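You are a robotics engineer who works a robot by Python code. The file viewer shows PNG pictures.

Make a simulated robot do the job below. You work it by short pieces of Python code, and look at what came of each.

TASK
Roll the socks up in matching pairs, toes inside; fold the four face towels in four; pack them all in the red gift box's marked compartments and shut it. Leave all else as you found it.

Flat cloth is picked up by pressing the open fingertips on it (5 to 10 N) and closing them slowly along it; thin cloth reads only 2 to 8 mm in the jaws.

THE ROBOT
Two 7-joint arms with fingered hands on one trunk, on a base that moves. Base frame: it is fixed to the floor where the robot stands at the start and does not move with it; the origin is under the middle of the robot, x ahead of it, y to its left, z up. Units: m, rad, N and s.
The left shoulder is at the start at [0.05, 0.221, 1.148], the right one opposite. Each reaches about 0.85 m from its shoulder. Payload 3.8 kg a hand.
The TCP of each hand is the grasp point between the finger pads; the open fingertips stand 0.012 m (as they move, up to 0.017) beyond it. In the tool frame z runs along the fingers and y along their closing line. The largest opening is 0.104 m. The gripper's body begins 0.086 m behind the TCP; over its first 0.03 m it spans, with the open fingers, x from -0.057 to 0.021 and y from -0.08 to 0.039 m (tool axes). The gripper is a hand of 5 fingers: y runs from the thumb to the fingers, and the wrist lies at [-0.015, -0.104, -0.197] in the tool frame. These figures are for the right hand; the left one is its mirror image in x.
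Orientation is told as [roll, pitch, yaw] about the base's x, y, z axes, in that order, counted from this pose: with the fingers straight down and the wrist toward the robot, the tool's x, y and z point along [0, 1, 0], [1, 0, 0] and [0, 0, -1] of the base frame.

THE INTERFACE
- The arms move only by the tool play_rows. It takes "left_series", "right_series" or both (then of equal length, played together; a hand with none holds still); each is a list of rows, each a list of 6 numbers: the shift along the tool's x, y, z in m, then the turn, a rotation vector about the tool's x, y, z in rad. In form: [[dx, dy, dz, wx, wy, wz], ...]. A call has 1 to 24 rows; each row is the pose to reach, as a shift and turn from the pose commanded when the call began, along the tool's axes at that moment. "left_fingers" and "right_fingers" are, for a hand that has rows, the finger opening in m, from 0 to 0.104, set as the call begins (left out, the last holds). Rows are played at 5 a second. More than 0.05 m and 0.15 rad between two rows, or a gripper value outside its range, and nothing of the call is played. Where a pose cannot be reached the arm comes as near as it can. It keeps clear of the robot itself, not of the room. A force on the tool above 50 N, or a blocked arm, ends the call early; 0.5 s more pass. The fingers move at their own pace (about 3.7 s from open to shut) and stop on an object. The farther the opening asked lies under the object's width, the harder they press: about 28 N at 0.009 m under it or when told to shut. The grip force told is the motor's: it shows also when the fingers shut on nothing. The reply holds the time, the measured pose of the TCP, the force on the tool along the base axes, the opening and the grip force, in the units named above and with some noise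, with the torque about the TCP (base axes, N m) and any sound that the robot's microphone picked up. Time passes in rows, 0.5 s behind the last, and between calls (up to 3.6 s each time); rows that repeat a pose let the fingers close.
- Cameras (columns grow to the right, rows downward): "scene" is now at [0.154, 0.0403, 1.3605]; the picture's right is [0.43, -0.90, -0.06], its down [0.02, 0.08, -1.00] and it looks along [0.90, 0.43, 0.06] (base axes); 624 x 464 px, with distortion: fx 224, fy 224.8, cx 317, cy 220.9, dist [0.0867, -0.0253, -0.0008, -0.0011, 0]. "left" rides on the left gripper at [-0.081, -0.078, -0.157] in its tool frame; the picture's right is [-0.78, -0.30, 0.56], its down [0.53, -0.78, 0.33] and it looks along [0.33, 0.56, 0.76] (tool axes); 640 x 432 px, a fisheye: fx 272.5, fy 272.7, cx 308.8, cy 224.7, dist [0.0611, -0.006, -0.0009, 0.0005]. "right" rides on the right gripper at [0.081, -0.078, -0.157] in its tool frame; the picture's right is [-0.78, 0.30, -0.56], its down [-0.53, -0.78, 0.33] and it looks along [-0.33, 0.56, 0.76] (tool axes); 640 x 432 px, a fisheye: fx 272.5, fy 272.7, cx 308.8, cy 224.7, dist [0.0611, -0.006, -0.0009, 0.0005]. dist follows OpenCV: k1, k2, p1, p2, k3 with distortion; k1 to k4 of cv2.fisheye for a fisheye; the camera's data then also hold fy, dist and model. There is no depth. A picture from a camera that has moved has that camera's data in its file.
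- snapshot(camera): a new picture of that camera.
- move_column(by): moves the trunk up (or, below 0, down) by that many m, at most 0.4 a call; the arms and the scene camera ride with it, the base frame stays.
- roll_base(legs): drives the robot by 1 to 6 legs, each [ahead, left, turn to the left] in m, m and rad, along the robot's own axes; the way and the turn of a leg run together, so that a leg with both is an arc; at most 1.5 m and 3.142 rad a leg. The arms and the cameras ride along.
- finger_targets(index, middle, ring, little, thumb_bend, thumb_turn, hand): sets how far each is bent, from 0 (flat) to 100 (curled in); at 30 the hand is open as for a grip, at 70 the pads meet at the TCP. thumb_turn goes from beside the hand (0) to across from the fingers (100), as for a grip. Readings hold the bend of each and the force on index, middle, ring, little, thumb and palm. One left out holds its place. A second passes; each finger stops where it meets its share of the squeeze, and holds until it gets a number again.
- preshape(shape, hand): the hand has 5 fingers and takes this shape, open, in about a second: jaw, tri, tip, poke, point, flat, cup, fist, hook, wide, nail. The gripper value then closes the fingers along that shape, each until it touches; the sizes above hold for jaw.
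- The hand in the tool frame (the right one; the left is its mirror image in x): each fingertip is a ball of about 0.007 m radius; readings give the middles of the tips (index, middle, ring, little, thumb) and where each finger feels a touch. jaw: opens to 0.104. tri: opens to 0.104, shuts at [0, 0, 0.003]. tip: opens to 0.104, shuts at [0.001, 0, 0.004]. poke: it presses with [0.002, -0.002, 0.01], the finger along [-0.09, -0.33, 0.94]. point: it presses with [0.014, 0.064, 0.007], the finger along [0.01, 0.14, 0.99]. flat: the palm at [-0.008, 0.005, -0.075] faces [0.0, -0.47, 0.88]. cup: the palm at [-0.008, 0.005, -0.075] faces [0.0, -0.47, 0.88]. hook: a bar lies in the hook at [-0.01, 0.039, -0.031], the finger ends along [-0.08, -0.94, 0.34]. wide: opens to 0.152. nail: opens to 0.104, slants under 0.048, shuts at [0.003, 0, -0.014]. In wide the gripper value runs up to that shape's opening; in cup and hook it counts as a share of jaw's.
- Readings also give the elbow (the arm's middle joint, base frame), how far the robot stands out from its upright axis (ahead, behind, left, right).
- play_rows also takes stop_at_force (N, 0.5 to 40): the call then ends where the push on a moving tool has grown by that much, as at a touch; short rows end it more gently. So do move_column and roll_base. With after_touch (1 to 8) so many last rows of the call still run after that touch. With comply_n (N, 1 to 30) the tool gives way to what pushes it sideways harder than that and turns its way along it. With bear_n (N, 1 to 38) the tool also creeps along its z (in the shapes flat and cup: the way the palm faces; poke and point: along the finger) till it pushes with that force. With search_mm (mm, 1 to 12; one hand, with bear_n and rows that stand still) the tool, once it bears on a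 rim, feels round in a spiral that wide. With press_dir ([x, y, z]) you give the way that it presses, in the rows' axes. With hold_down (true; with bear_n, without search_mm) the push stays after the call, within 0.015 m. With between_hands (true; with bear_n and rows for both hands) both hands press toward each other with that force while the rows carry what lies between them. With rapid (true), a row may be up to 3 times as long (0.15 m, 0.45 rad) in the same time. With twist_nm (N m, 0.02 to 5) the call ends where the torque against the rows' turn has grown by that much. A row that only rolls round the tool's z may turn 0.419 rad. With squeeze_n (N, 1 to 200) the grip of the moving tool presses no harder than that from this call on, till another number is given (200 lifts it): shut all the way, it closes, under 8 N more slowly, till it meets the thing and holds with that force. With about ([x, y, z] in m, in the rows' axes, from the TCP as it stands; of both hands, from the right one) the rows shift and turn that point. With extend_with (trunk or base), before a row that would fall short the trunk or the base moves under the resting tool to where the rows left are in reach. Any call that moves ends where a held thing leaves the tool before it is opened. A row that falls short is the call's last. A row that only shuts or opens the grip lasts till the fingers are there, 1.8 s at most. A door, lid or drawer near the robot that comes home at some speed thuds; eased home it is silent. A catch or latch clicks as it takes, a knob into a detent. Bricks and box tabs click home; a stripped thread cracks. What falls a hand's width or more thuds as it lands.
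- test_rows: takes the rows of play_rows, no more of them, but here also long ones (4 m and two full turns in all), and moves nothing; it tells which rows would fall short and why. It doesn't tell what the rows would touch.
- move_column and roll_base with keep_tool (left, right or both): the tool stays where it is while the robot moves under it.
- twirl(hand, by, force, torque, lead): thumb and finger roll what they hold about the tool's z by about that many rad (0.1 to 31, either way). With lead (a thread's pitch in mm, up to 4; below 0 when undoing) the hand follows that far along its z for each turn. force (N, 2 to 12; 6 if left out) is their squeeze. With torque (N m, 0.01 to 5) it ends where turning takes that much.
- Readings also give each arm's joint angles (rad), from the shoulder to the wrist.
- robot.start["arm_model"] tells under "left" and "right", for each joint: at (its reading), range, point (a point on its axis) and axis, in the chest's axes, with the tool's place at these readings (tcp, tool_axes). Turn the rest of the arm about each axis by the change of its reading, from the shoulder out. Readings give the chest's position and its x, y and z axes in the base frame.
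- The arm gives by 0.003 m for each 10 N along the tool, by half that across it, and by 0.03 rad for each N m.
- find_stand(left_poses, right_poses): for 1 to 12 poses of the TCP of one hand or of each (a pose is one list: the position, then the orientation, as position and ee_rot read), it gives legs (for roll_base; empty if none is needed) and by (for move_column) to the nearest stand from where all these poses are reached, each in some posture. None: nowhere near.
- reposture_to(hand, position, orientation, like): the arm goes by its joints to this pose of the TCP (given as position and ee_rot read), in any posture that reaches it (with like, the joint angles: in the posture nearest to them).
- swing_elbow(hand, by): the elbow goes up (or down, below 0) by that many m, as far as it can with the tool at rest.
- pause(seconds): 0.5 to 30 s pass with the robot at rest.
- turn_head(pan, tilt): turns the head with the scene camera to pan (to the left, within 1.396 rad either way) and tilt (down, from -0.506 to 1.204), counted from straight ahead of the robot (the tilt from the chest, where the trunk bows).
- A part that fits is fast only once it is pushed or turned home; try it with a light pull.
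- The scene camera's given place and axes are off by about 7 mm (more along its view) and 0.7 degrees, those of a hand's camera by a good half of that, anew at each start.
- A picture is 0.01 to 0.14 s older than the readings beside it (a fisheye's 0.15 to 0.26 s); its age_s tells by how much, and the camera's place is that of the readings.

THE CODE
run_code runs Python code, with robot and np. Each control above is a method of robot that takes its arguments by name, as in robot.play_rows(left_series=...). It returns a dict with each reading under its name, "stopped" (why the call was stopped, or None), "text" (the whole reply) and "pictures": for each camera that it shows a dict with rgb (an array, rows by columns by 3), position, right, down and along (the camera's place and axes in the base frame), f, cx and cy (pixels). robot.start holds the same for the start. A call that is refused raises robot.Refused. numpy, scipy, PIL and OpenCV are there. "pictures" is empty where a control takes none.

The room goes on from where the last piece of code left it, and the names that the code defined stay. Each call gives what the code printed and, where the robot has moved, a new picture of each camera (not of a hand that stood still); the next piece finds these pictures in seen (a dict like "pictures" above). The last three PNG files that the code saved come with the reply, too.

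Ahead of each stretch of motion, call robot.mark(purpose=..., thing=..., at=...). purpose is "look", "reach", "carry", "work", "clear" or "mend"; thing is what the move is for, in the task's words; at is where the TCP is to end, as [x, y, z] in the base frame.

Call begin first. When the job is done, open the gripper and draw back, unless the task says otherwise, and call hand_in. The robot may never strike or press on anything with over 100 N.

Request:
begin()

```text
The code runs in /workdir/runs/start0.
clock: 0.0
left_position: [0.4516, 0.3785, 1.2222]
left_ee_rot: [-0.002, 0.004, 0.002]
left_contact_force: [0.0, 0.0, 0.0]
left_moment: [0.0, 0.0, 0.0]
left_opening: 0.1036
left_grasp_force: 0.1
left_shape: jaw
left_bend: [30.0, 30.0, 30.0, 30.0, 30.0, 97.0]
left_finger forces: [0.0, 0.0, 0.1, 0.0, 0.0, 0.0]
left_fingertips: [[-0.0064, 0.0577, 0.0033], [0.0114, 0.0589, 0.004], [0.028, 0.0603, -0.0004], [0.0431, 0.0576, -0.0199], [0.0008, -0.0593, 0.0021]]
left_joint angles: [2.185, 1.346, -1.267, 1.773, 1.562, -1.716, 0.424]
left_elbow: [0.1289, 0.4991, 1.198]
right_position: [0.5936, -0.0522, 1.2676]
right_ee_rot: [0.007, 0.0, 0.0]
right_contact_force: [0.0, 0.0, 0.0]
right_moment: [0.0, 0.0, 0.0]
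right_opening: 0.1036
right_grasp_force: 0.0
right_shape: jaw
right_bend: [30.0, 30.0, 30.0, 30.0, 30.0, 97.0]
right_finger forces: [0.0, 0.0, 0.0, 0.0, 0.0, 0.0]
right_fingertips: [[0.0061, 0.0583, 0.0028], [-0.0107, 0.0584, 0.004], [-0.0276, 0.0591, -0.0003], [-0.0425, 0.0567, -0.0188], [-0.0007, -0.0592, 0.0022]]
right_joint angles: [2.157, 0.272, -1.246, 1.082, -1.866, 1.707, -2.379]
right_elbow: [0.3072, -0.2731, 1.2809]
trunk travel left (down, up): [-0.226, 0.231]
robot x, y, heading: [0.0012, -0.0017, -0.001]
stands out: [0.67, 0.37, 0.56, 0.35]
chest position: [0.0109, 0.0001, 1.1532]
chest axes: [[0.9901, 0.0, -0.1401], [0.0, 1.0, -0.0001], [0.1401, 0.0001, 0.9901]]
head pan, tilt: [0.454, -0.183]
at 0 s; pictures: scene, right, left
```

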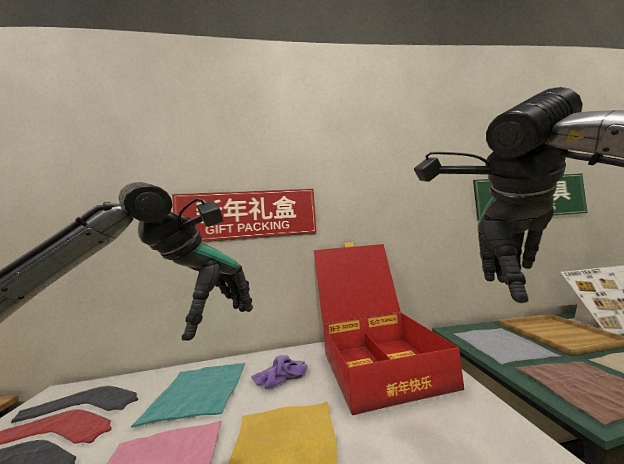

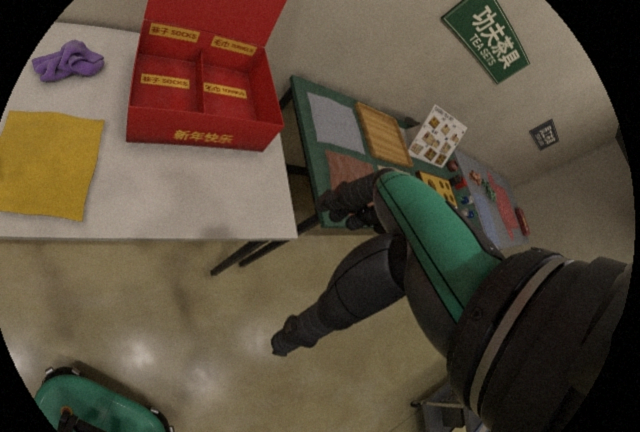

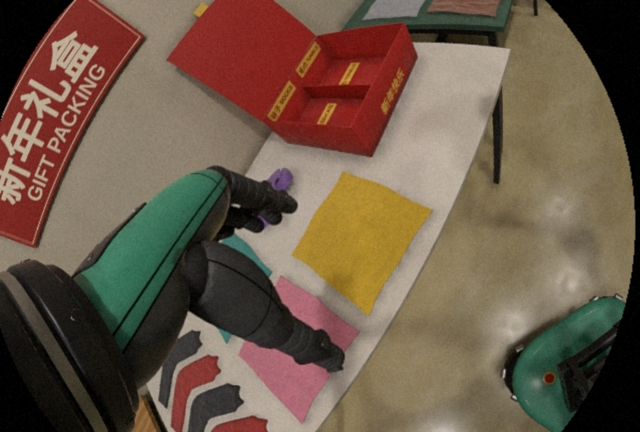

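```python
import json, os
print(robot.start.keys())
for k,v in robot.start['pictures'].items():
    print(k,{a:(b if a!='rgb' else b.shape) for a,b in v.items()})
print(robot.start['arm_model'])
print([m for m in dir(robot) if not m.startswith('_')])
print(os.getcwd(), os.listdir('.'))
robot.mark(purpose="look", thing="socks, face towels and gift box", at=[0.4516,0.3785,1.2222])
r=robot.turn_head(pan=0.6,tilt=0.55)
print(r['text'])
```

```text
dict_keys(['stopped', 'text', 'clock', 'left_position', 'left_ee_rot', 'left_contact_force', 'left_moment', 'left_opening', 'left_grasp_force', 'left_shape', 'left_bend', 'left_finger forces', 'left_fingertips', 'left_joint angles', 'left_elbow', 'right_position', 'right_ee_rot', 'right_contact_force', 'right_moment', 'right_opening', 'right_grasp_force', 'right_shape', 'right_bend', 'right_finger forces', 'right_fingertips', 'right_joint angles', 'right_elbow', 'trunk travel left (down, up)', 'robot x, y, heading', 'stands out', 'chest position', 'chest axes', 'head pan, tilt', 'pictures', 'arm_model'])
scene {'position': array([0.154 , 0.0403, 1.3605]), 'right': array([ 0.4333, -0.8992, -0.0612]), 'down': array([ 0.0247,  0.0798, -0.9965]), 'along': array([0.9009, 0.4303, 0.0568]), 'f': 224.0, 'cx': 317.0, 'cy': 220.9, 'fy': 224.8, 'dist': array([ 0.0867, -0.0253, -0.0008, -0.0011,  0.    ]), 'model': 'radial', 'age_s': 0.026, 'rgb': (464, 624, 3)}
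right {'position': array([0.5153, 0.0281, 1.425 ]), 'right': array([ 0.2965, -0.7796,  0.5516]), 'down': array([-0.7766, -0.533 , -0.3359]), 'along': array([ 0.5559, -0.3288, -0.7635]), 'f': 272.5, 'cx': 308.8, 'cy': 224.7, 'fy': 272.7, 'dist': array([ 0.0611, -0.006 , -0.0009,  0.0005]), 'model': 'fisheye', 'age_s': 0.212, 'rgb': (432, 640, 3)}
left {'position': array([0.3748, 0.2974, 1.3804]), 'right': array([-0.2971, -0.778 , -0.5536]), 'down': array([-0.7796,  0.5324, -0.3299]), 'along': array([ 0.5514,  0.3336, -0.7646]), 'f': 272.5, 'cx': 308.8, 'cy': 224.7, 'fy': 272.7, 'dist': array([ 0.0611, -0.006 , -0.0009,  0.0005]), 'model': 'fisheye', 'age_s': 0.234, 'rgb': (432, 640, 3)}
{'left': {'at': [2.18515, 1.34478, -1.26676, 1.77325, 1.56172, -1.71601, 0.42429], 'range': [[-1.15192, 2.96706], [-0.40143, 2.56563], [-2.56563, 2.56563], [0.03491, 2.51327], [-2.86234, 2.86234], [-2.00713, 2.00713], [-3.00197, 3.00197]], 'point': [[0.0397, 0.152, 0.0002], [0.0397, 0.221, 0.0002], [0.0557, 0.3064, 0.0116], [0.1105, 0.4993, 0.0611], [0.1758, 0.4837, 0.147], [0.2958, 0.3932, 0.3118], [0.3346, 0.3933, 0.2728]], 'axis': [[0.0, -1.0, -0.0001], [-0.5767, -0.0001, 0.817], [-0.183, -0.9746, -0.1293], [0.7886, -0.067, -0.6113], [-0.5383, 0.4054, -0.7388], [-0.2902, -0.9122, -0.2892], [-0.705, -0.0005, 0.7092]], 'slides': [False, False, False, False, False, False, False], 'tcp': [0.4262, 0.3783, 0.1307], 'tool_axes': [[-0.002, 1.0, -0.0012], [0.9907, 0.0021, 0.1363], [0.1363, -0.001, -0.9907]]}, 'right': {'at': [2.15653, 0.27192, -1.24704, 1.0828, -1.86593, 1.70693, -2.37888], 'range': [[-1.15192, 2.96706], [-0.40143, 2.56563], [-2.56563, 2.56563], [0.03491, 2.51327], [-2.86234, 2.86234], [-2.00713, 2.00713], [-3.00197, 3.00197]], 'point': [[0.0397, -0.1522, 0.0002], [0.0397, -0.2212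, 0.0002], [0.11, -0.2448, 0.0469], [0.2751, -0.2727, 0.1678], [0.3384, -0.2209, 0.2399], [0.4295, -0.0691, 0.3756], [0.4685, -0.0688, 0.3368]], 'axis': [[0.0, -1.0, -0.0001], [0.553, 0.0001, -0.8332], [0.8026, -0.2687, 0.5327], [-0.5955, -0.3066, 0.7426], [0.4083, 0.6805, 0.6084], [-0.4887, 0.7259, -0.484], [0.7084, 0.0064, -0.7057]], 'slides': [False, False, False, False, False, False, False], 'tcp': [0.5607, -0.0526, 0.1952], 'tool_axes': [[-0.0014, 1.0, 0.0076], [0.99, 0.0004, 0.141], [0.141, 0.0077, -0.99]]}}
['Refused', 'start']
/workdir/runs/start0 ['now.json', '.link', '.new', '.mark', '.shown', 'printed.txt', 'pics']
clock: 1.5
left_position: [0.4515, 0.3785, 1.2223]
left_ee_rot: [-0.002, 0.004, 0.002]
left_contact_force: [-0.1, 0.0, 0.1]
left_moment: [0.01, -0.01, 0.0]
left_opening: 0.1036
left_grasp_force: 0.1
left_shape: jaw
left_bend: [30.0, 30.0, 30.0, 30.0, 30.0, 97.0]
left_finger forces: [0.1, 0.0, 0.0, 0.0, 0.0, 0.0]
left_fingertips: [[-0.0064, 0.0577, 0.0033], [0.0114, 0.0589, 0.004], [0.028, 0.0603, -0.0004], [0.0431, 0.0576, -0.0199], [0.0008, -0.0593, 0.0021]]
left_joint angles: [2.185, 1.346, -1.267, 1.773, 1.562, -1.716, 0.424]
left_elbow: [0.1289, 0.4991, 1.198]
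right_position: [0.5936, -0.0523, 1.2676]
right_ee_rot: [0.007, 0.0, 0.0]
right_contact_force: [-0.1, 0.1, -0.1]
right_moment: [-0.01, -0.01, -0.01]
right_opening: 0.1036
right_grasp_force: 0.1
right_shape: jaw
right_bend: [30.0, 30.0, 30.0, 30.0, 30.0, 97.0]
right_finger forces: [0.1, 0.0, 0.0, 0.0, 0.1, 0.0]
right_fingertips: [[0.0061, 0.0583, 0.0028], [-0.0107, 0.0584, 0.004], [-0.0276, 0.0591, -0.0003], [-0.0425, 0.0567, -0.0188], [-0.0007, -0.0592, 0.0022]]
right_joint angles: [2.157, 0.272, -1.246, 1.082, -1.866, 1.707, -2.379]
right_elbow: [0.3072, -0.2731, 1.2809]
trunk travel left (down, up): [-0.226, 0.231]
robot x, y, heading: [0.0012, -0.0017, -0.001]
stands out: [0.67, 0.37, 0.56, 0.35]
chest position: [0.0108, 0.0001, 1.1532]
chest axes: [[0.9901, 0.0, -0.1401], [0.0, 1.0, -0.0001], [0.1401, 0.0001, 0.9901]]
head pan, tilt: [0.6, 0.548]
at 1 s; pictures: scene
```

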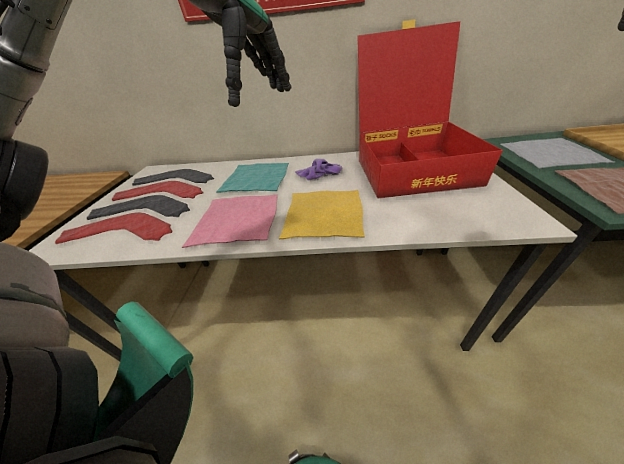

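```python
import cv2, pickle
from PIL import Image, ImageDraw
from scipy.spatial.transform import Rotation as Rot
np.set_printoptions(precision=4,suppress=True,linewidth=160)
def KD(p):
    return np.array([[p['f'],0,p['cx']],[0,p['fy'],p['cy']],[0,0,1.]]),np.array(p['dist'],float)
def Rc(p): return np.array([p['right'],p['down'],p['along']]).T
def ray(p,uv):
    uv=np.array(uv,float).reshape(-1,1,2);K,D=KD(p)
    if p['model']=='fisheye':
        x=(uv[:,0,0]-p['cx'])/p['f'];y=(uv[:,0,1]-p['cy'])/p['fy'];td=np.hypot(x,y);t=td.copy()
        for i in range(20):
            t=t-(t*(1+D[0]*t**2+D[1]*t**4+D[2]*t**6+D[3]*t**8)-td)/(1+3*D[0]*t**2+5*D[1]*t**4+7*D[2]*t**6+9*D[3]*t**8)
        s=np.sin(t)/np.maximum(td,1e-9); d=np.c_[x*s,y*s,np.cos(t)]
    else:
        n=cv2.undistortPointsIter(uv,K,D,None,None,(3,100,1e-9)).reshape(-1,2); d=np.c_[n,np.ones(len(n))]
    d=d@Rc(p).T
    return d/np.linalg.norm(d,axis=1)[:,None]
def onz(p,uv,z):
    d=ray(p,uv);o=np.array(p['position']);t=(z-o[2])/d[:,2];return o+d*t[:,None]
def proj(p,P):
    P=np.array(P,float).reshape(-1,3);c=(P-np.array(p['position']))@Rc(p);K,D=KD(p)
    if p['model']=='fisheye':
        r=np.hypot(c[:,0],c[:,1]);t=np.arctan2(r,c[:,2]);td=t*(1+D[0]*t**2+D[1]*t**4+D[2]*t**6+D[3]*t**8);s=td/np.maximum(r,1e-9)
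        return np.c_[p['cx']+p['f']*c[:,0]*s,p['cy']+p['fy']*c[:,1]*s]
    z=np.maximum(c[:,2],1e-3);x=c[:,0]/z;y=c[:,1]/z;r2=x*x+y*y;bad=(r2>4.0)|(c[:,2]<=0)
    k=1+D[0]*r2+D[1]*r2**2+D[4]*r2**3
    xd=x*k+2*D[2]*x*y+D[3]*(r2+2*x*x);yd=y*k+D[2]*(r2+2*y*y)+2*D[3]*x*y
    o=np.c_[p['cx']+p['f']*xd,p['cy']+p['fy']*yd];o[bad]=-1000
    return o
def tri(obs):
    A=np.zeros((3,3));b=np.zeros(3);L=[]
    for p,uv in obs:
        d=ray(p,uv)[0];M=np.eye(3)-np.outer(d,d);A+=M;b+=M@np.array(p['position']);L.append((M,np.array(p['position'])))
    X=np.linalg.solve(A,b);return X,[round(float(np.linalg.norm(M@(X-o))),4) for M,o in L]
def crop(p,box,s,name,step=20):
    x0,y0,x1,y1=box
    im=cv2.resize(np.array(p['rgb'])[y0:y1,x0:x1],None,fx=s,fy=s,interpolation=cv2.INTER_CUBIC)
    im=Image.fromarray(im);d=ImageDraw.Draw(im)
    for x in range((x0//step+1)*step,x1,step):
        X=(x-x0+.5)*s;d.line([X,0,X,6],fill=(0,255,255));d.text((X-8,7),str(x),fill=(0,255,255))
    for y in range((y0//step+1)*step,y1,step):
        Y=(y-y0+.5)*s;d.line([0,Y,6,Y],fill=(0,255,255));d.text((8,Y-5),str(y),fill=(0,255,255))
    im.save(name)
S0=robot.start['pictures'];S1=seen['scene']
crop(S1,(20,130,320,290),4,'a.png');crop(S1,(270,10,590,270),4,'b.png');crop(S0['right'],(0,0,320,260),4,'c.png')
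```

```text
at 1 s; pictures: a.png, b.png, c.png
```

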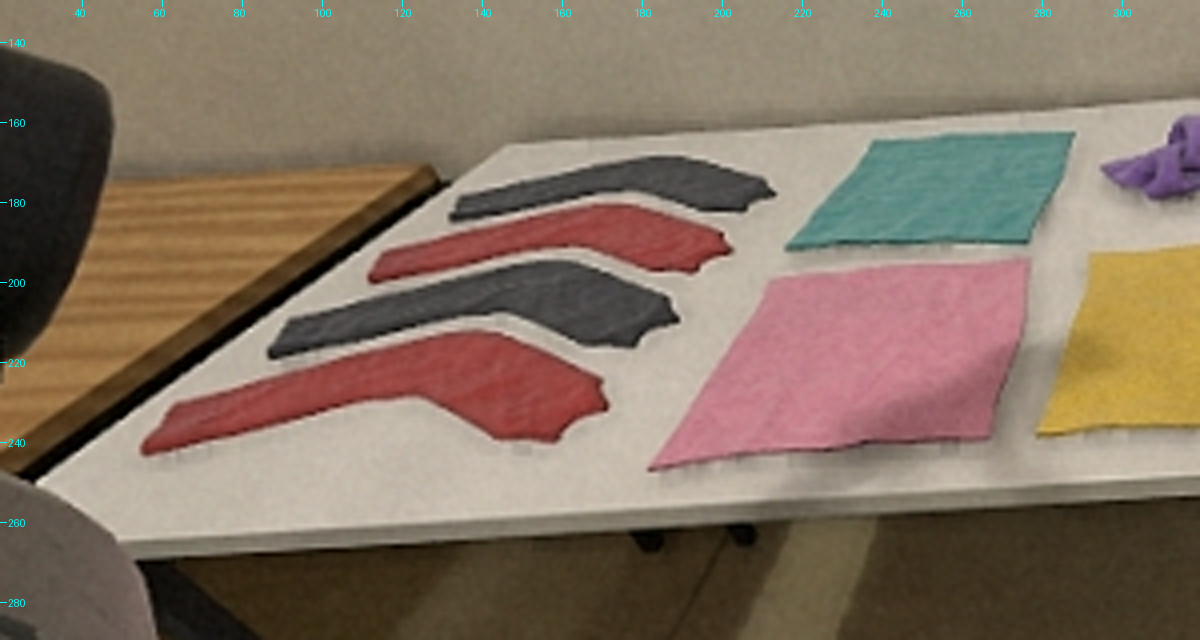

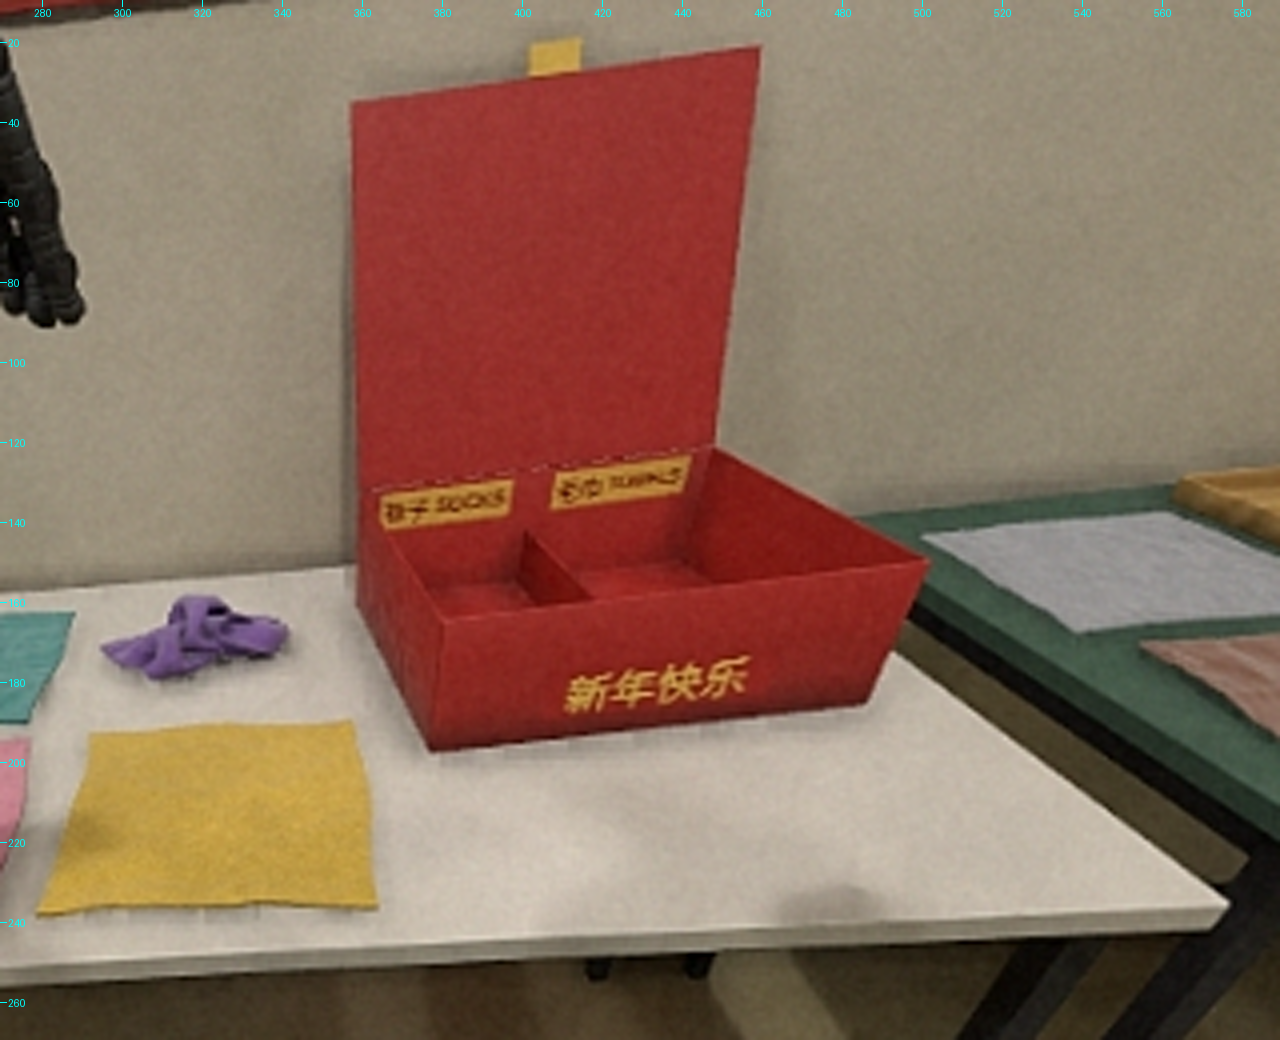

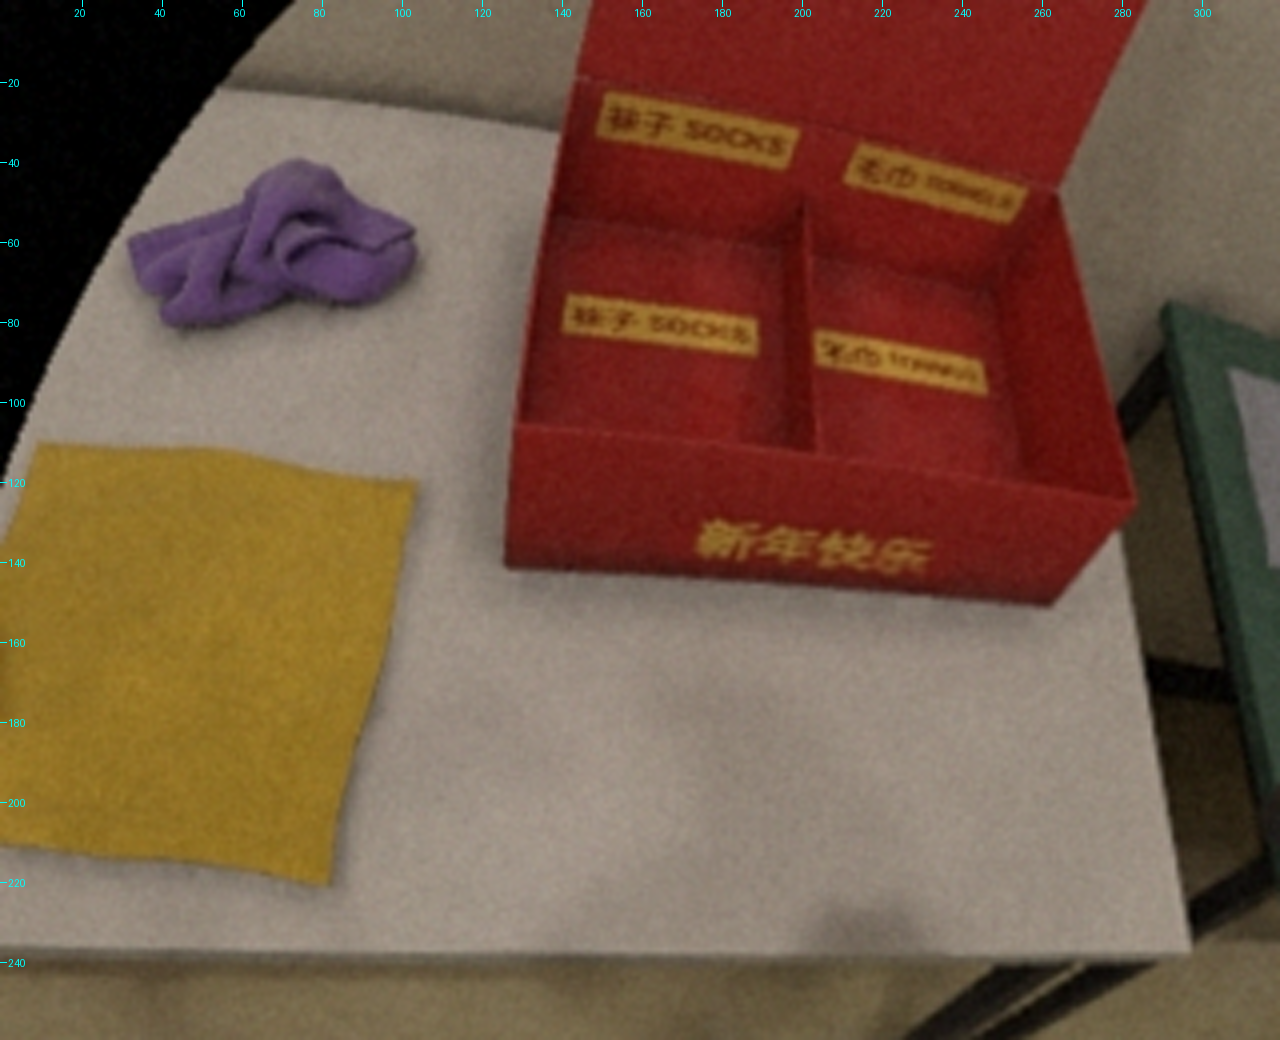

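```python
R0=S0['right'];L0=S0['left'];Sc0=S0['scene']
pts={'yel far right':[(S1,(357.3,189.5)),(R0,(103.3,119.5)),(L0,(344,171)),(Sc0,(328,403))],
'yel near right':[(S1,(363.5,236)),(R0,(81.5,220.3)),(L0,(431.5,211))],
'yel far left':[(S1,(292,192.3)),(R0,(9,109.7)),(L0,(292.5,257)),(Sc0,(243,416))],
'box bot FL':[(S1,(376.5,196.8)),(R0,(125.5,141)),(L0,(371,156)),(Sc0,(352,414.5))],
'box bot FR':[(S1,(485.5,185)),(R0,(262,150.5)),(Sc0,(464,389))],
'box top FL':[(S1,(380,165)),(R0,(128,106)),(Sc0,(348,367))],
'box top FR':[(S1,(501.5,150)),(R0,(283,124)),(Sc0,(459,347)),(L0,(405,24))],
'box top BR':[(S1,(448,121)),(R0,(264,47)),(Sc0,(401,312))],
'box top BL':[(S1,(359,132)),(R0,(143,19))],
'lid TL':[(S1,(357,34.5)),(Sc0,(314,250)),(L0,(167,60))],
'lid TR':[(S1,(459.5,20.5)),(Sc0,(384,244))],
'table NR':[(S1,(576,235)),(R0,(297,237)),(L0,(509,48))]}
for k,v in pts.items(): print(k,*tri(v))
```

```text
yel far right [0.8667 0.3888 0.8158] [0.007, 0.0018, 0.0021, 0.008]
yel near right [0.6356 0.2593 0.8056] [0.0027, 0.0031, 0.0041]
yel far left [0.7341 0.6248 0.8093] [0.0066, 0.0026, 0.006, 0.0083]
box bot FL [0.8579 0.3046 0.8102] [0.0066, 0.0009, 0.0013, 0.0066]
box bot FR [ 1.0797 -0.0086  0.8243] [0.0043, 0.004, 0.0083]
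box top FL [0.8573 0.3038 0.9412] [0.0059, 0.0021, 0.0039]
box top FR [ 1.0805 -0.0081  0.9497] [0.0039, 0.0048, 0.0104, 0.0094]
box top BR [1.3212 0.1905 0.9651] [0.0081, 0.0017, 0.0066]
box top BL [1.1264 0.5145 0.9463] [0.0075, 0.0075]
lid TL [1.1573 0.5548 1.2809] [0.0068, 0.008, 0.0027]
lid TR [1.3845 0.2529 1.2852] [0.0082, 0.0082]
table NR [ 0.8989 -0.216   0.8152] [0.0027, 0.0028, 0.0034]
at 1 s; pictures: none, as the robot has not moved
```

```python
ZT=0.81
e1=onz(R0,[(0,236),(100,237),(200,238),(297,237)],ZT);print(e1)
e2=onz(S1,[(60,264.5),(150,259.5),(300,250),(400,244.5),(500,239),(576,235)],ZT);print(e2)
e3=onz(L0,[(509,48),(460,205),(400,320),(315,430)],ZT);print(e3)
for e in (e1,e2,e3):
    d=e[-1]-e[0];print(np.arctan2(d[1],d[0]))
def ortho(p,TH,O,ur,vr,z,res=0.001,name=None,grid=0.05):
    # u: into table, v: to the left.  image: up = u, left = v
    us=np.arange(ur[1],ur[0],-res);vs=np.arange(vr[1],vr[0],-res)
    V,U=np.meshgrid(vs,us);c,s=np.cos(TH),np.sin(TH)
    P=np.c_[(O[0]+c*U-s*V).ravel(),(O[1]+s*U+c*V).ravel(),np.full(U.size,z)]
    m=proj(p,P).astype(np.float32).reshape(U.shape+(2,))
    im=cv2.remap(np.array(p['rgb']),m[...,0],m[...,1],cv2.INTER_CUBIC)
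    if name:
        I=Image.fromarray(im).convert('RGBA');ov=Image.new('RGBA',I.size,(0,0,0,0));d=ImageDraw.Draw(ov)
        for u in np.arange(np.ceil(ur[0]/grid)*grid,ur[1],grid):
            y=(ur[1]-u)/res;d.line([0,y,I.size[0],y],fill=(0,255,255,60));d.text((2,y-10),'%.2f'%u,fill=(0,0,255,255))
        for v in np.arange(np.ceil(vr[0]/grid)*grid,vr[1],grid):
            x=(vr[1]-v)/res;d.line([x,0,x,I.size[1]],fill=(0,255,255,60));d.text((x+2,2),'%.2f'%v,fill=(0,0,255,255))
        Image.alpha_composite(I,ov).convert('RGB').save(name)
    return im
_=ortho(S1,0.54,(0,0),(0.5,1.5),(-0.9,1.2),ZT,0.0015,'a.png',0.1)
_=ortho(L0,0.54,(0,0),(0.5,1.5),(-0.9,1.2),ZT,0.0015,'b.png',0.1)
_=ortho(R0,0.54,(0,0),(0.5,1.5),(-0.9,1.2),ZT,0.0015,'c.png',0.1)
```

```text
[[ 0.5033  0.3903  0.81  ]
 [ 0.6306  0.1992  0.81  ]
 [ 0.754   0.0097  0.81  ]
 [ 0.9046 -0.2164  0.81  ]]
[[ 0.0873  0.9903  0.81  ]
 [ 0.2339  0.7687  0.81  ]
 [ 0.4862  0.3971  0.81  ]
 [ 0.6518  0.1537  0.81  ]
 [ 0.8044 -0.0669  0.81  ]
 [ 0.9106 -0.222   0.81  ]]
[[ 0.899  -0.2184  0.81  ]
 [ 0.6043  0.2012  0.81  ]
 [ 0.4556  0.4309  0.81  ]
 [ 0.2926  0.7162  0.81  ]]
-0.9864257497280695
-0.9742433850706677
2.146371183496656
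at 1 s; pictures: a.png, b.png, c.png
```

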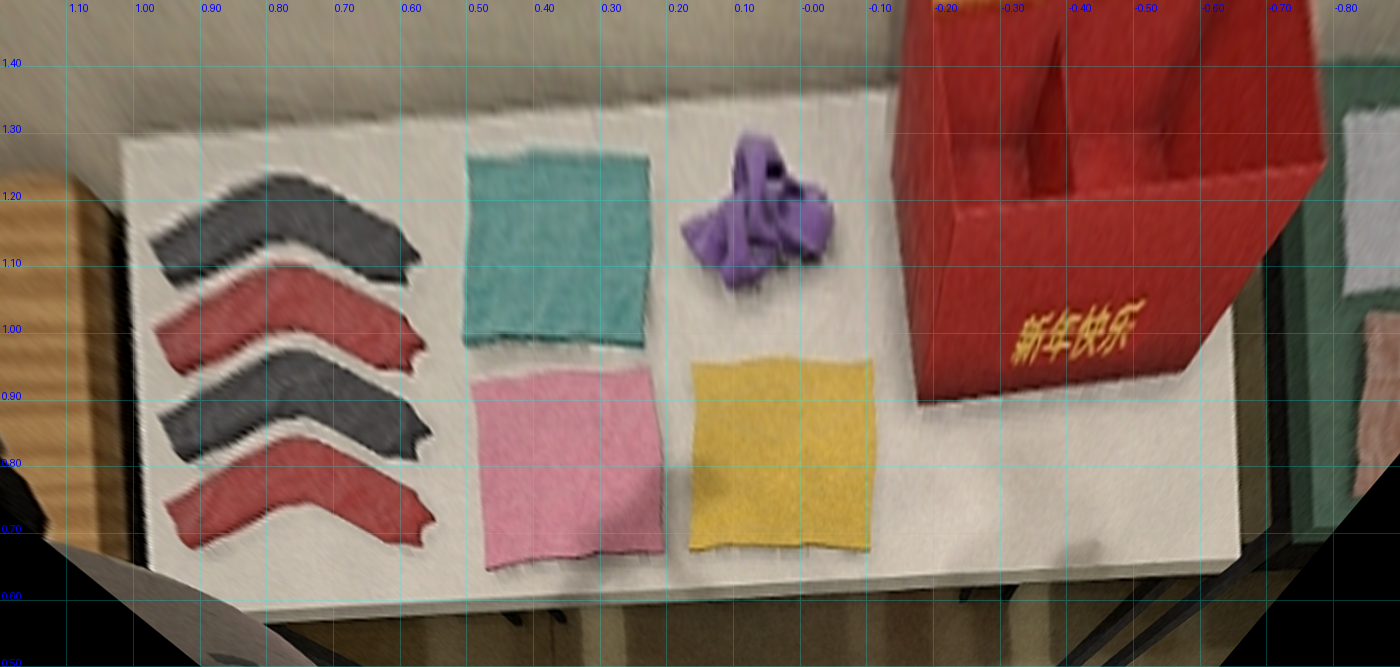

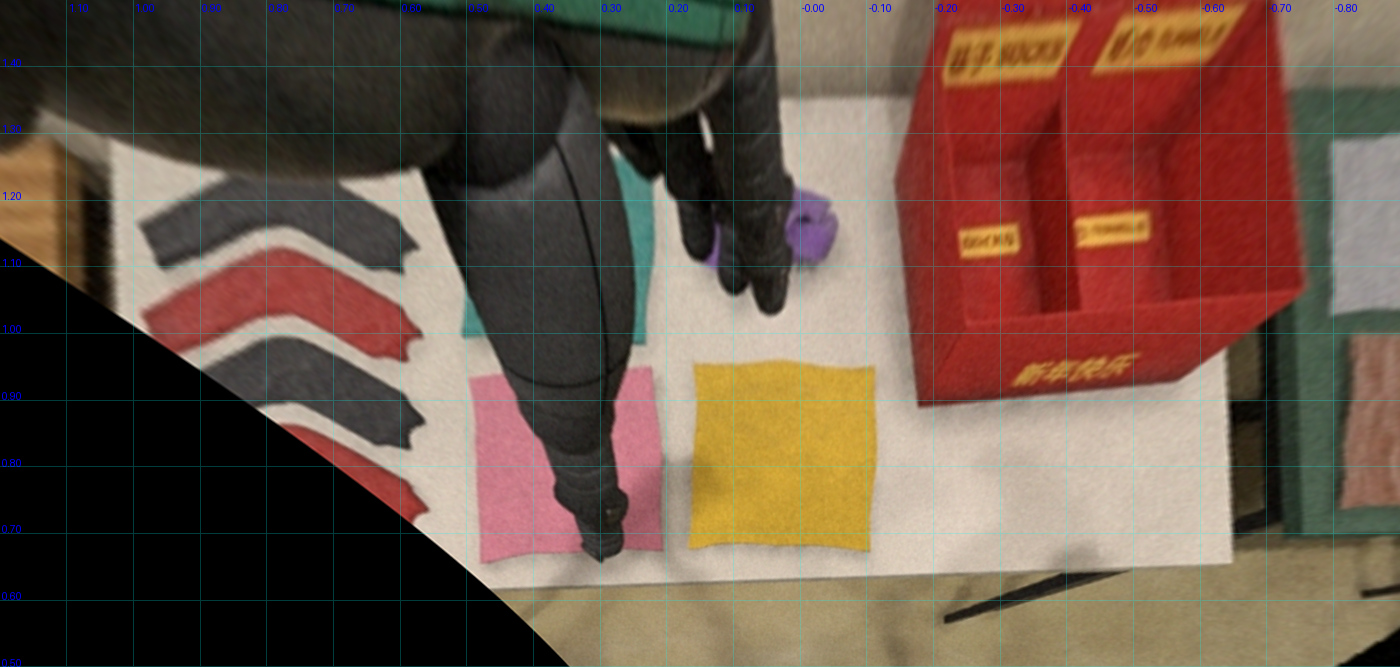

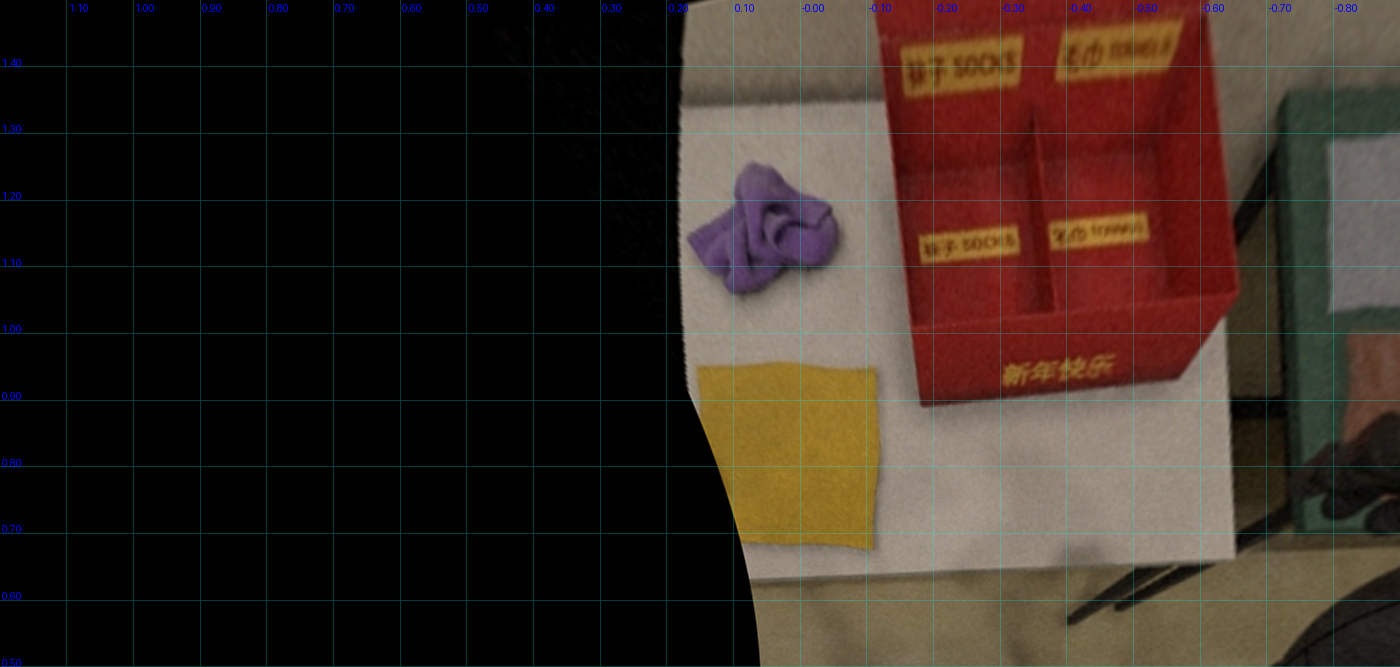

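```python
crop(L0,(460,260,640,432),5,'a.png');crop(R0,(0,330,220,432),5,'b.png');crop(L0,(130,300,330,432),6,'c.png')
for z in (0.15,0.25):
    print(onz(L0,[(504,375),(520,345),(560,318),(600,297),(515,410)],z))
    print(onz(R0,[(45,372),(80,372),(120,392),(160,412),(172,430)],z))
AM=robot.start['arm_model']
for h in ('left','right'):
    P=np.array(AM[h]['point']);print(h,np.linalg.norm(np.diff(P,axis=0),axis=1),np.linalg.norm(P[5]-P[1]),np.linalg.norm(np.array(AM[h]['tcp'])-P[5]))
```

```text
[[ 0.1428  0.2889  0.15  ]
 [ 0.2189  0.1812  0.15  ]
 [ 0.2255 -0.0107  0.15  ]
 [ 0.1987 -0.2004  0.15  ]
 [-0.0091  0.3047  0.15  ]]
[[ 0.1447  0.2991  0.15  ]
 [ 0.2233  0.17    0.15  ]
 [ 0.2284 -0.0104  0.15  ]
 [ 0.2202 -0.1947  0.15  ]
 [ 0.1637 -0.2714  0.15  ]]
[[ 0.1617  0.2896  0.25  ]
 [ 0.2316  0.1906  0.25  ]
 [ 0.2376  0.0143  0.25  ]
 [ 0.2131 -0.16    0.25  ]
 [ 0.0221  0.3041  0.25  ]]
[[ 0.1738  0.2778  0.25  ]
 [ 0.2462  0.1589  0.25  ]
 [ 0.2509 -0.0074  0.25  ]
 [ 0.2433 -0.1772  0.25  ]
 [ 0.1913 -0.2479  0.25  ]]
left [0.069  0.0876 0.2066 0.109  0.223  0.055 ] 0.438559699470893 0.22365907090927478
right [0.069  0.0876 0.2065 0.109  0.2231 0.055 ] 0.5621419838439395 0.22367353442014545
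at 1 s; pictures: a.png, b.png, c.png
```

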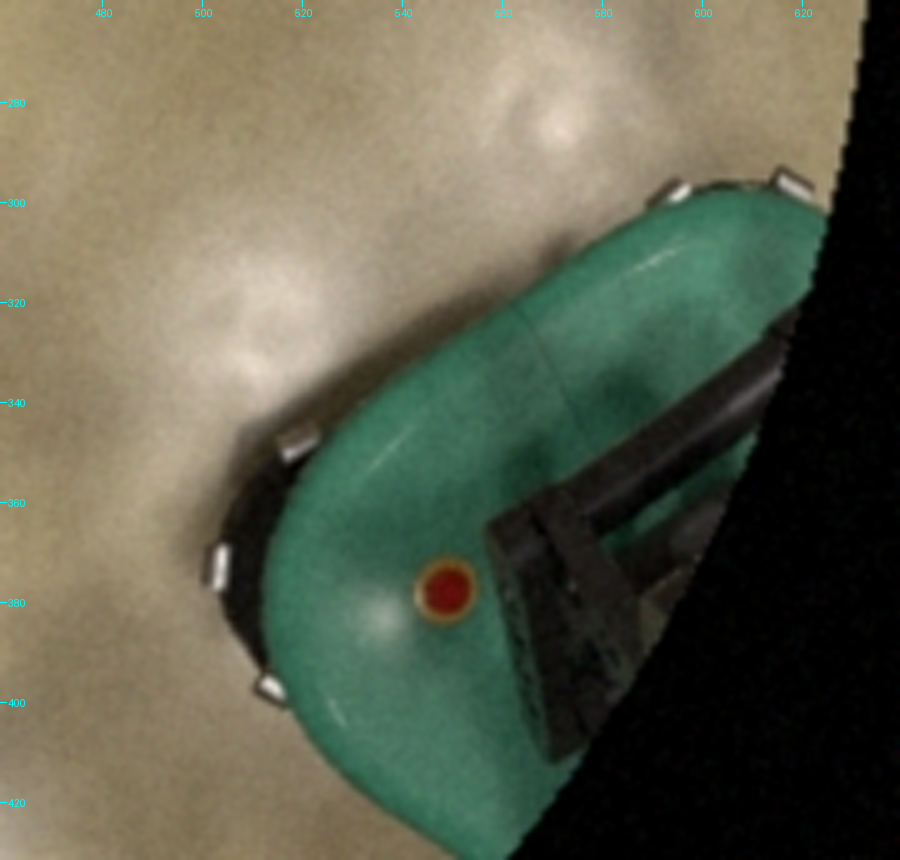

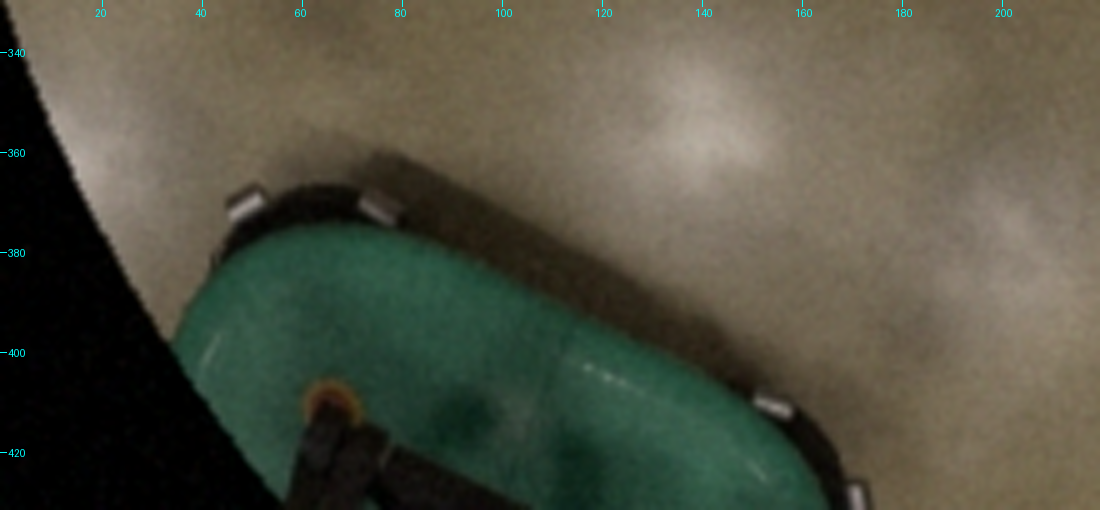

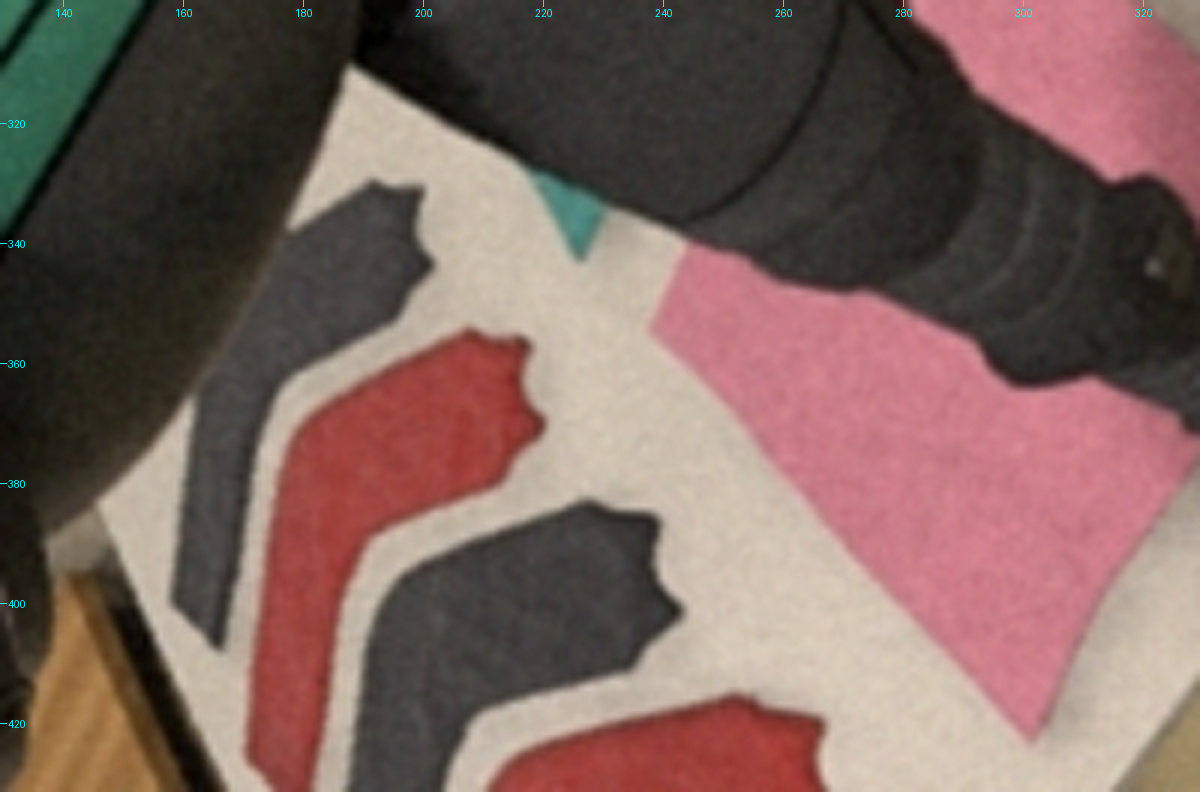

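```python
from scipy.optimize import least_squares
from scipy.spatial.transform import Slerp
TH=0.585
RT=Rot.from_euler('z',TH).as_matrix()
def B(p): return np.array(p,float)@RT.T      # table -> base
def T(p): return np.array(p,float)@RT        # base -> table
RD=np.array([[0,1,0],[1,0,0],[0,0,-1.]]).T
def rpy2R(e): return Rot.from_euler('xyz',e).as_matrix()@RD
def R2rpy(R): return Rot.from_matrix(R@RD.T).as_euler('xyz')
def ori(yaw=0,tilt=0,side=0):
    """degrees. yaw about vertical from table u; tilt>0: fingers point toward the tool's +y (wrist goes lower); side about y"""
    return Rot.from_euler('z',TH+np.radians(yaw)).as_matrix()@RD@Rot.from_euler('x',-np.radians(tilt)).as_matrix()@Rot.from_euler('y',np.radians(side)).as_matrix()
def fk(h,q,pts=False):
    m=AM[h];R=np.eye(3);t=np.zeros(3);P=[]
    for i in range(7):
        a=np.array(m['axis'][i]);a=a/np.linalg.norm(a);p=np.array(m['point'][i]);P.append(R@p+t)
        Ri=Rot.from_rotvec(a*(q[i]-m['at'][i])).as_matrix();t=t+R@(p-Ri@p);R=R@Ri
    o=(R@np.array(m['tcp'])+t,R@np.array(m['tool_axes']).T)
    return o+(np.array(P),) if pts else o
def chest(r): return np.array(r['chest position']),np.array(r['chest axes']).T
def ik(h,p,R,ch,q0,w=0.002):
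    cp,cR=ch;pl=cR.T@(p-cp);Rl=cR.T@R;lo,hi=np.array(AM[h]['range']).T
    def f(q):
        a,b=fk(h,q);return np.r_[a-pl,0.2*Rot.from_matrix(b@Rl.T).as_rotvec(),w*(q-q0)]
    s=least_squares(f,np.clip(q0,lo+.051,hi-.051),bounds=(lo+.05,hi-.05),max_nfev=60)
    return s.x,np.linalg.norm(s.fun[:6])
st=r
for h in ('left','right'):
    p,R=fk(h,st[h+'_joint angles']);cp,cR=chest(st);print(cR@p+cp,R2rpy(cR@R))
print('tilt check z axis',T(ori(0,30)[:,2]))
print('legs',T(onz(S1,[(466,348),(497,339),(120,358)],0)), T(onz(R0,[(213,273),(241,263)],0)))
print('edge',T(e1),T(e2))
_=ortho(L0,TH,(0,0),(0.55,1.4),(-0.2,1.1),ZT,0.001,'b.png',0.1)
_=ortho(S1,TH,(0,0),(0.55,1.4),(-0.2,1.1),ZT,0.001,'a.png',0.1)
def pose6(p,R): return list(map(float,np.r_[B(p),R2rpy(R)]))
o=robot.find_stand(left_poses=[pose6([1.17,0.89,0.82],ori(0)),pose6([0.75,0.88,0.82],ori(0))],right_poses=[pose6([1.13,0.56,0.82],ori(0)),pose6([0.73,0.55,0.82],ori(0))])
print(o)
```

```text
[0.4509 0.3789 1.2226] [-0.0017  0.0044  0.003 ]
[ 0.5933 -0.0526  1.2685] [ 0.0088 -0.0014  0.0001]
tilt check z axis [ 0.5   -0.    -0.866]
legs [[ 0.6922 -0.6794  0.    ]
 [ 0.736  -0.8496  0.    ]
 [ 0.6929  1.1454  0.    ]] [[ 0.6876 -0.6564  0.    ]
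 [ 0.7344 -0.8242  0.    ]]
edge [[ 0.6351  0.0475  0.81  ]
 [ 0.6358 -0.1821  0.81  ]
 [ 0.6339 -0.4082  0.81  ]
 [ 0.6346 -0.6799  0.81  ]] [[ 0.6196  0.7774  0.81  ]
 [ 0.6195  0.5118  0.81  ]
 [ 0.6246  0.0626  0.81  ]
 [ 0.6283 -0.2318  0.81  ]
 [ 0.6337 -0.5     0.81  ]
 [ 0.6366 -0.6879  0.81  ]]
{'stopped': None, 'text': 'legs: None\nby: None', 'legs': None, 'by': None, 'pictures': {}}
at 1 s; pictures: scene, b.png, a.png
```

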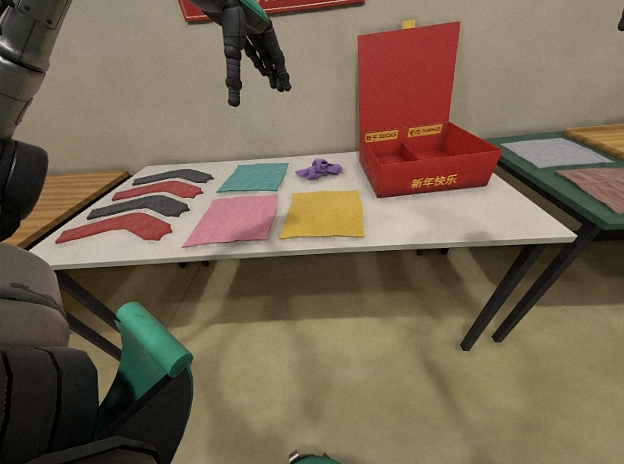

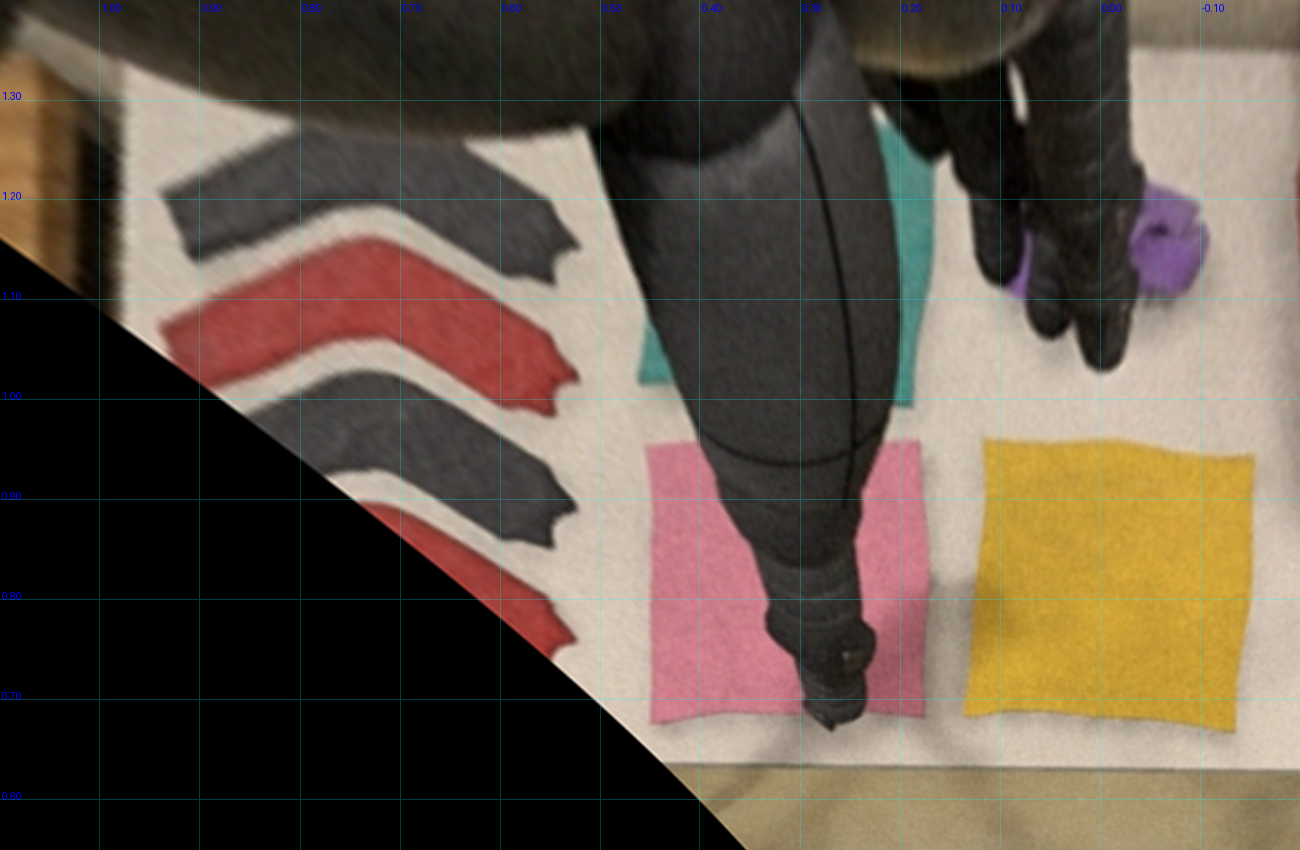

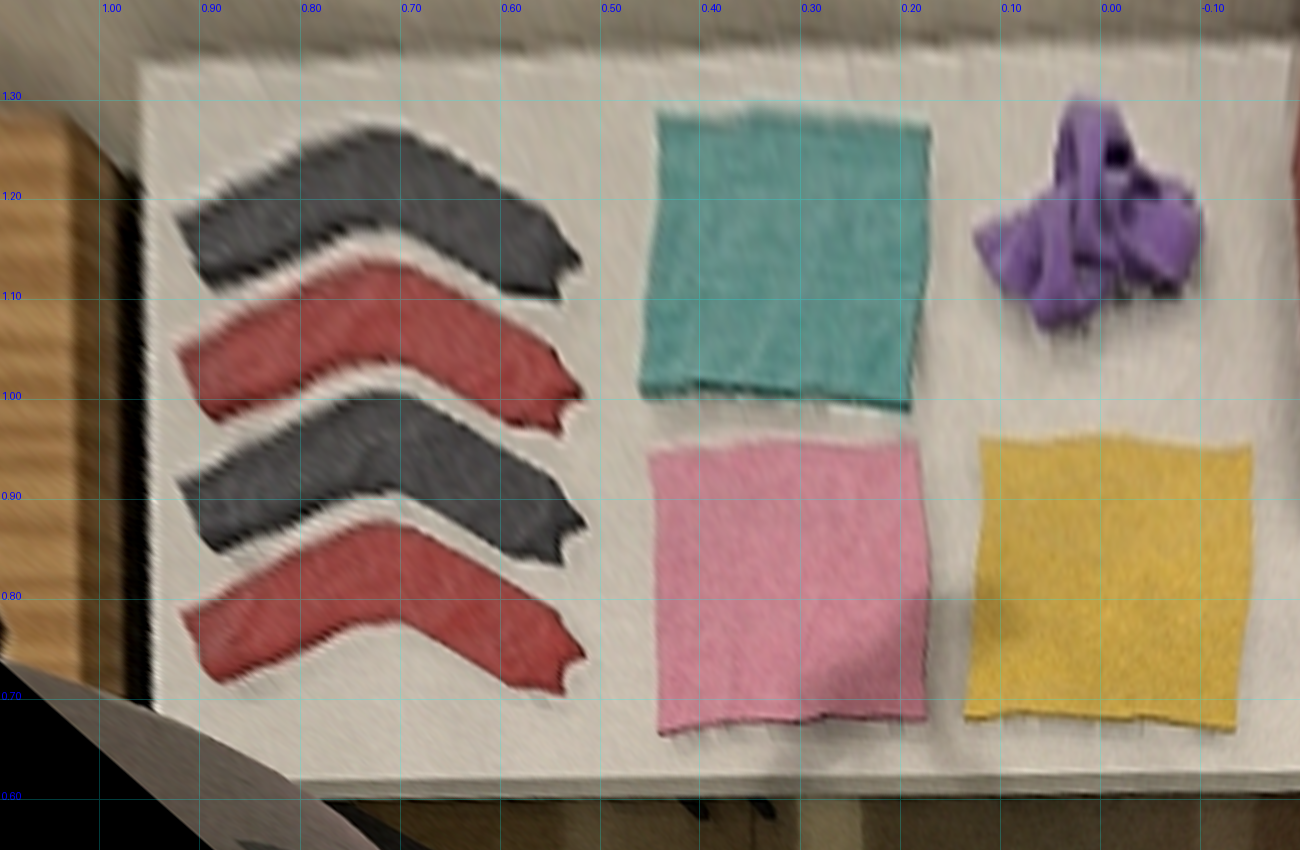

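```python
robot.mark(purpose="look", thing="way to the socks", at=[0.4516,0.3785,1.2222])
r=robot.turn_head(pan=1.35,tilt=0.45)
S2=r['pictures']['scene']
```

```text
Traceback (most recent call last):
  File "code7", line 4, in <module>
    S2=r['pictures']['scene']
       ~~~~~~~~~~~~~^^^^^^^^^
KeyError: 'scene'
at 3 s; pictures: scene
```

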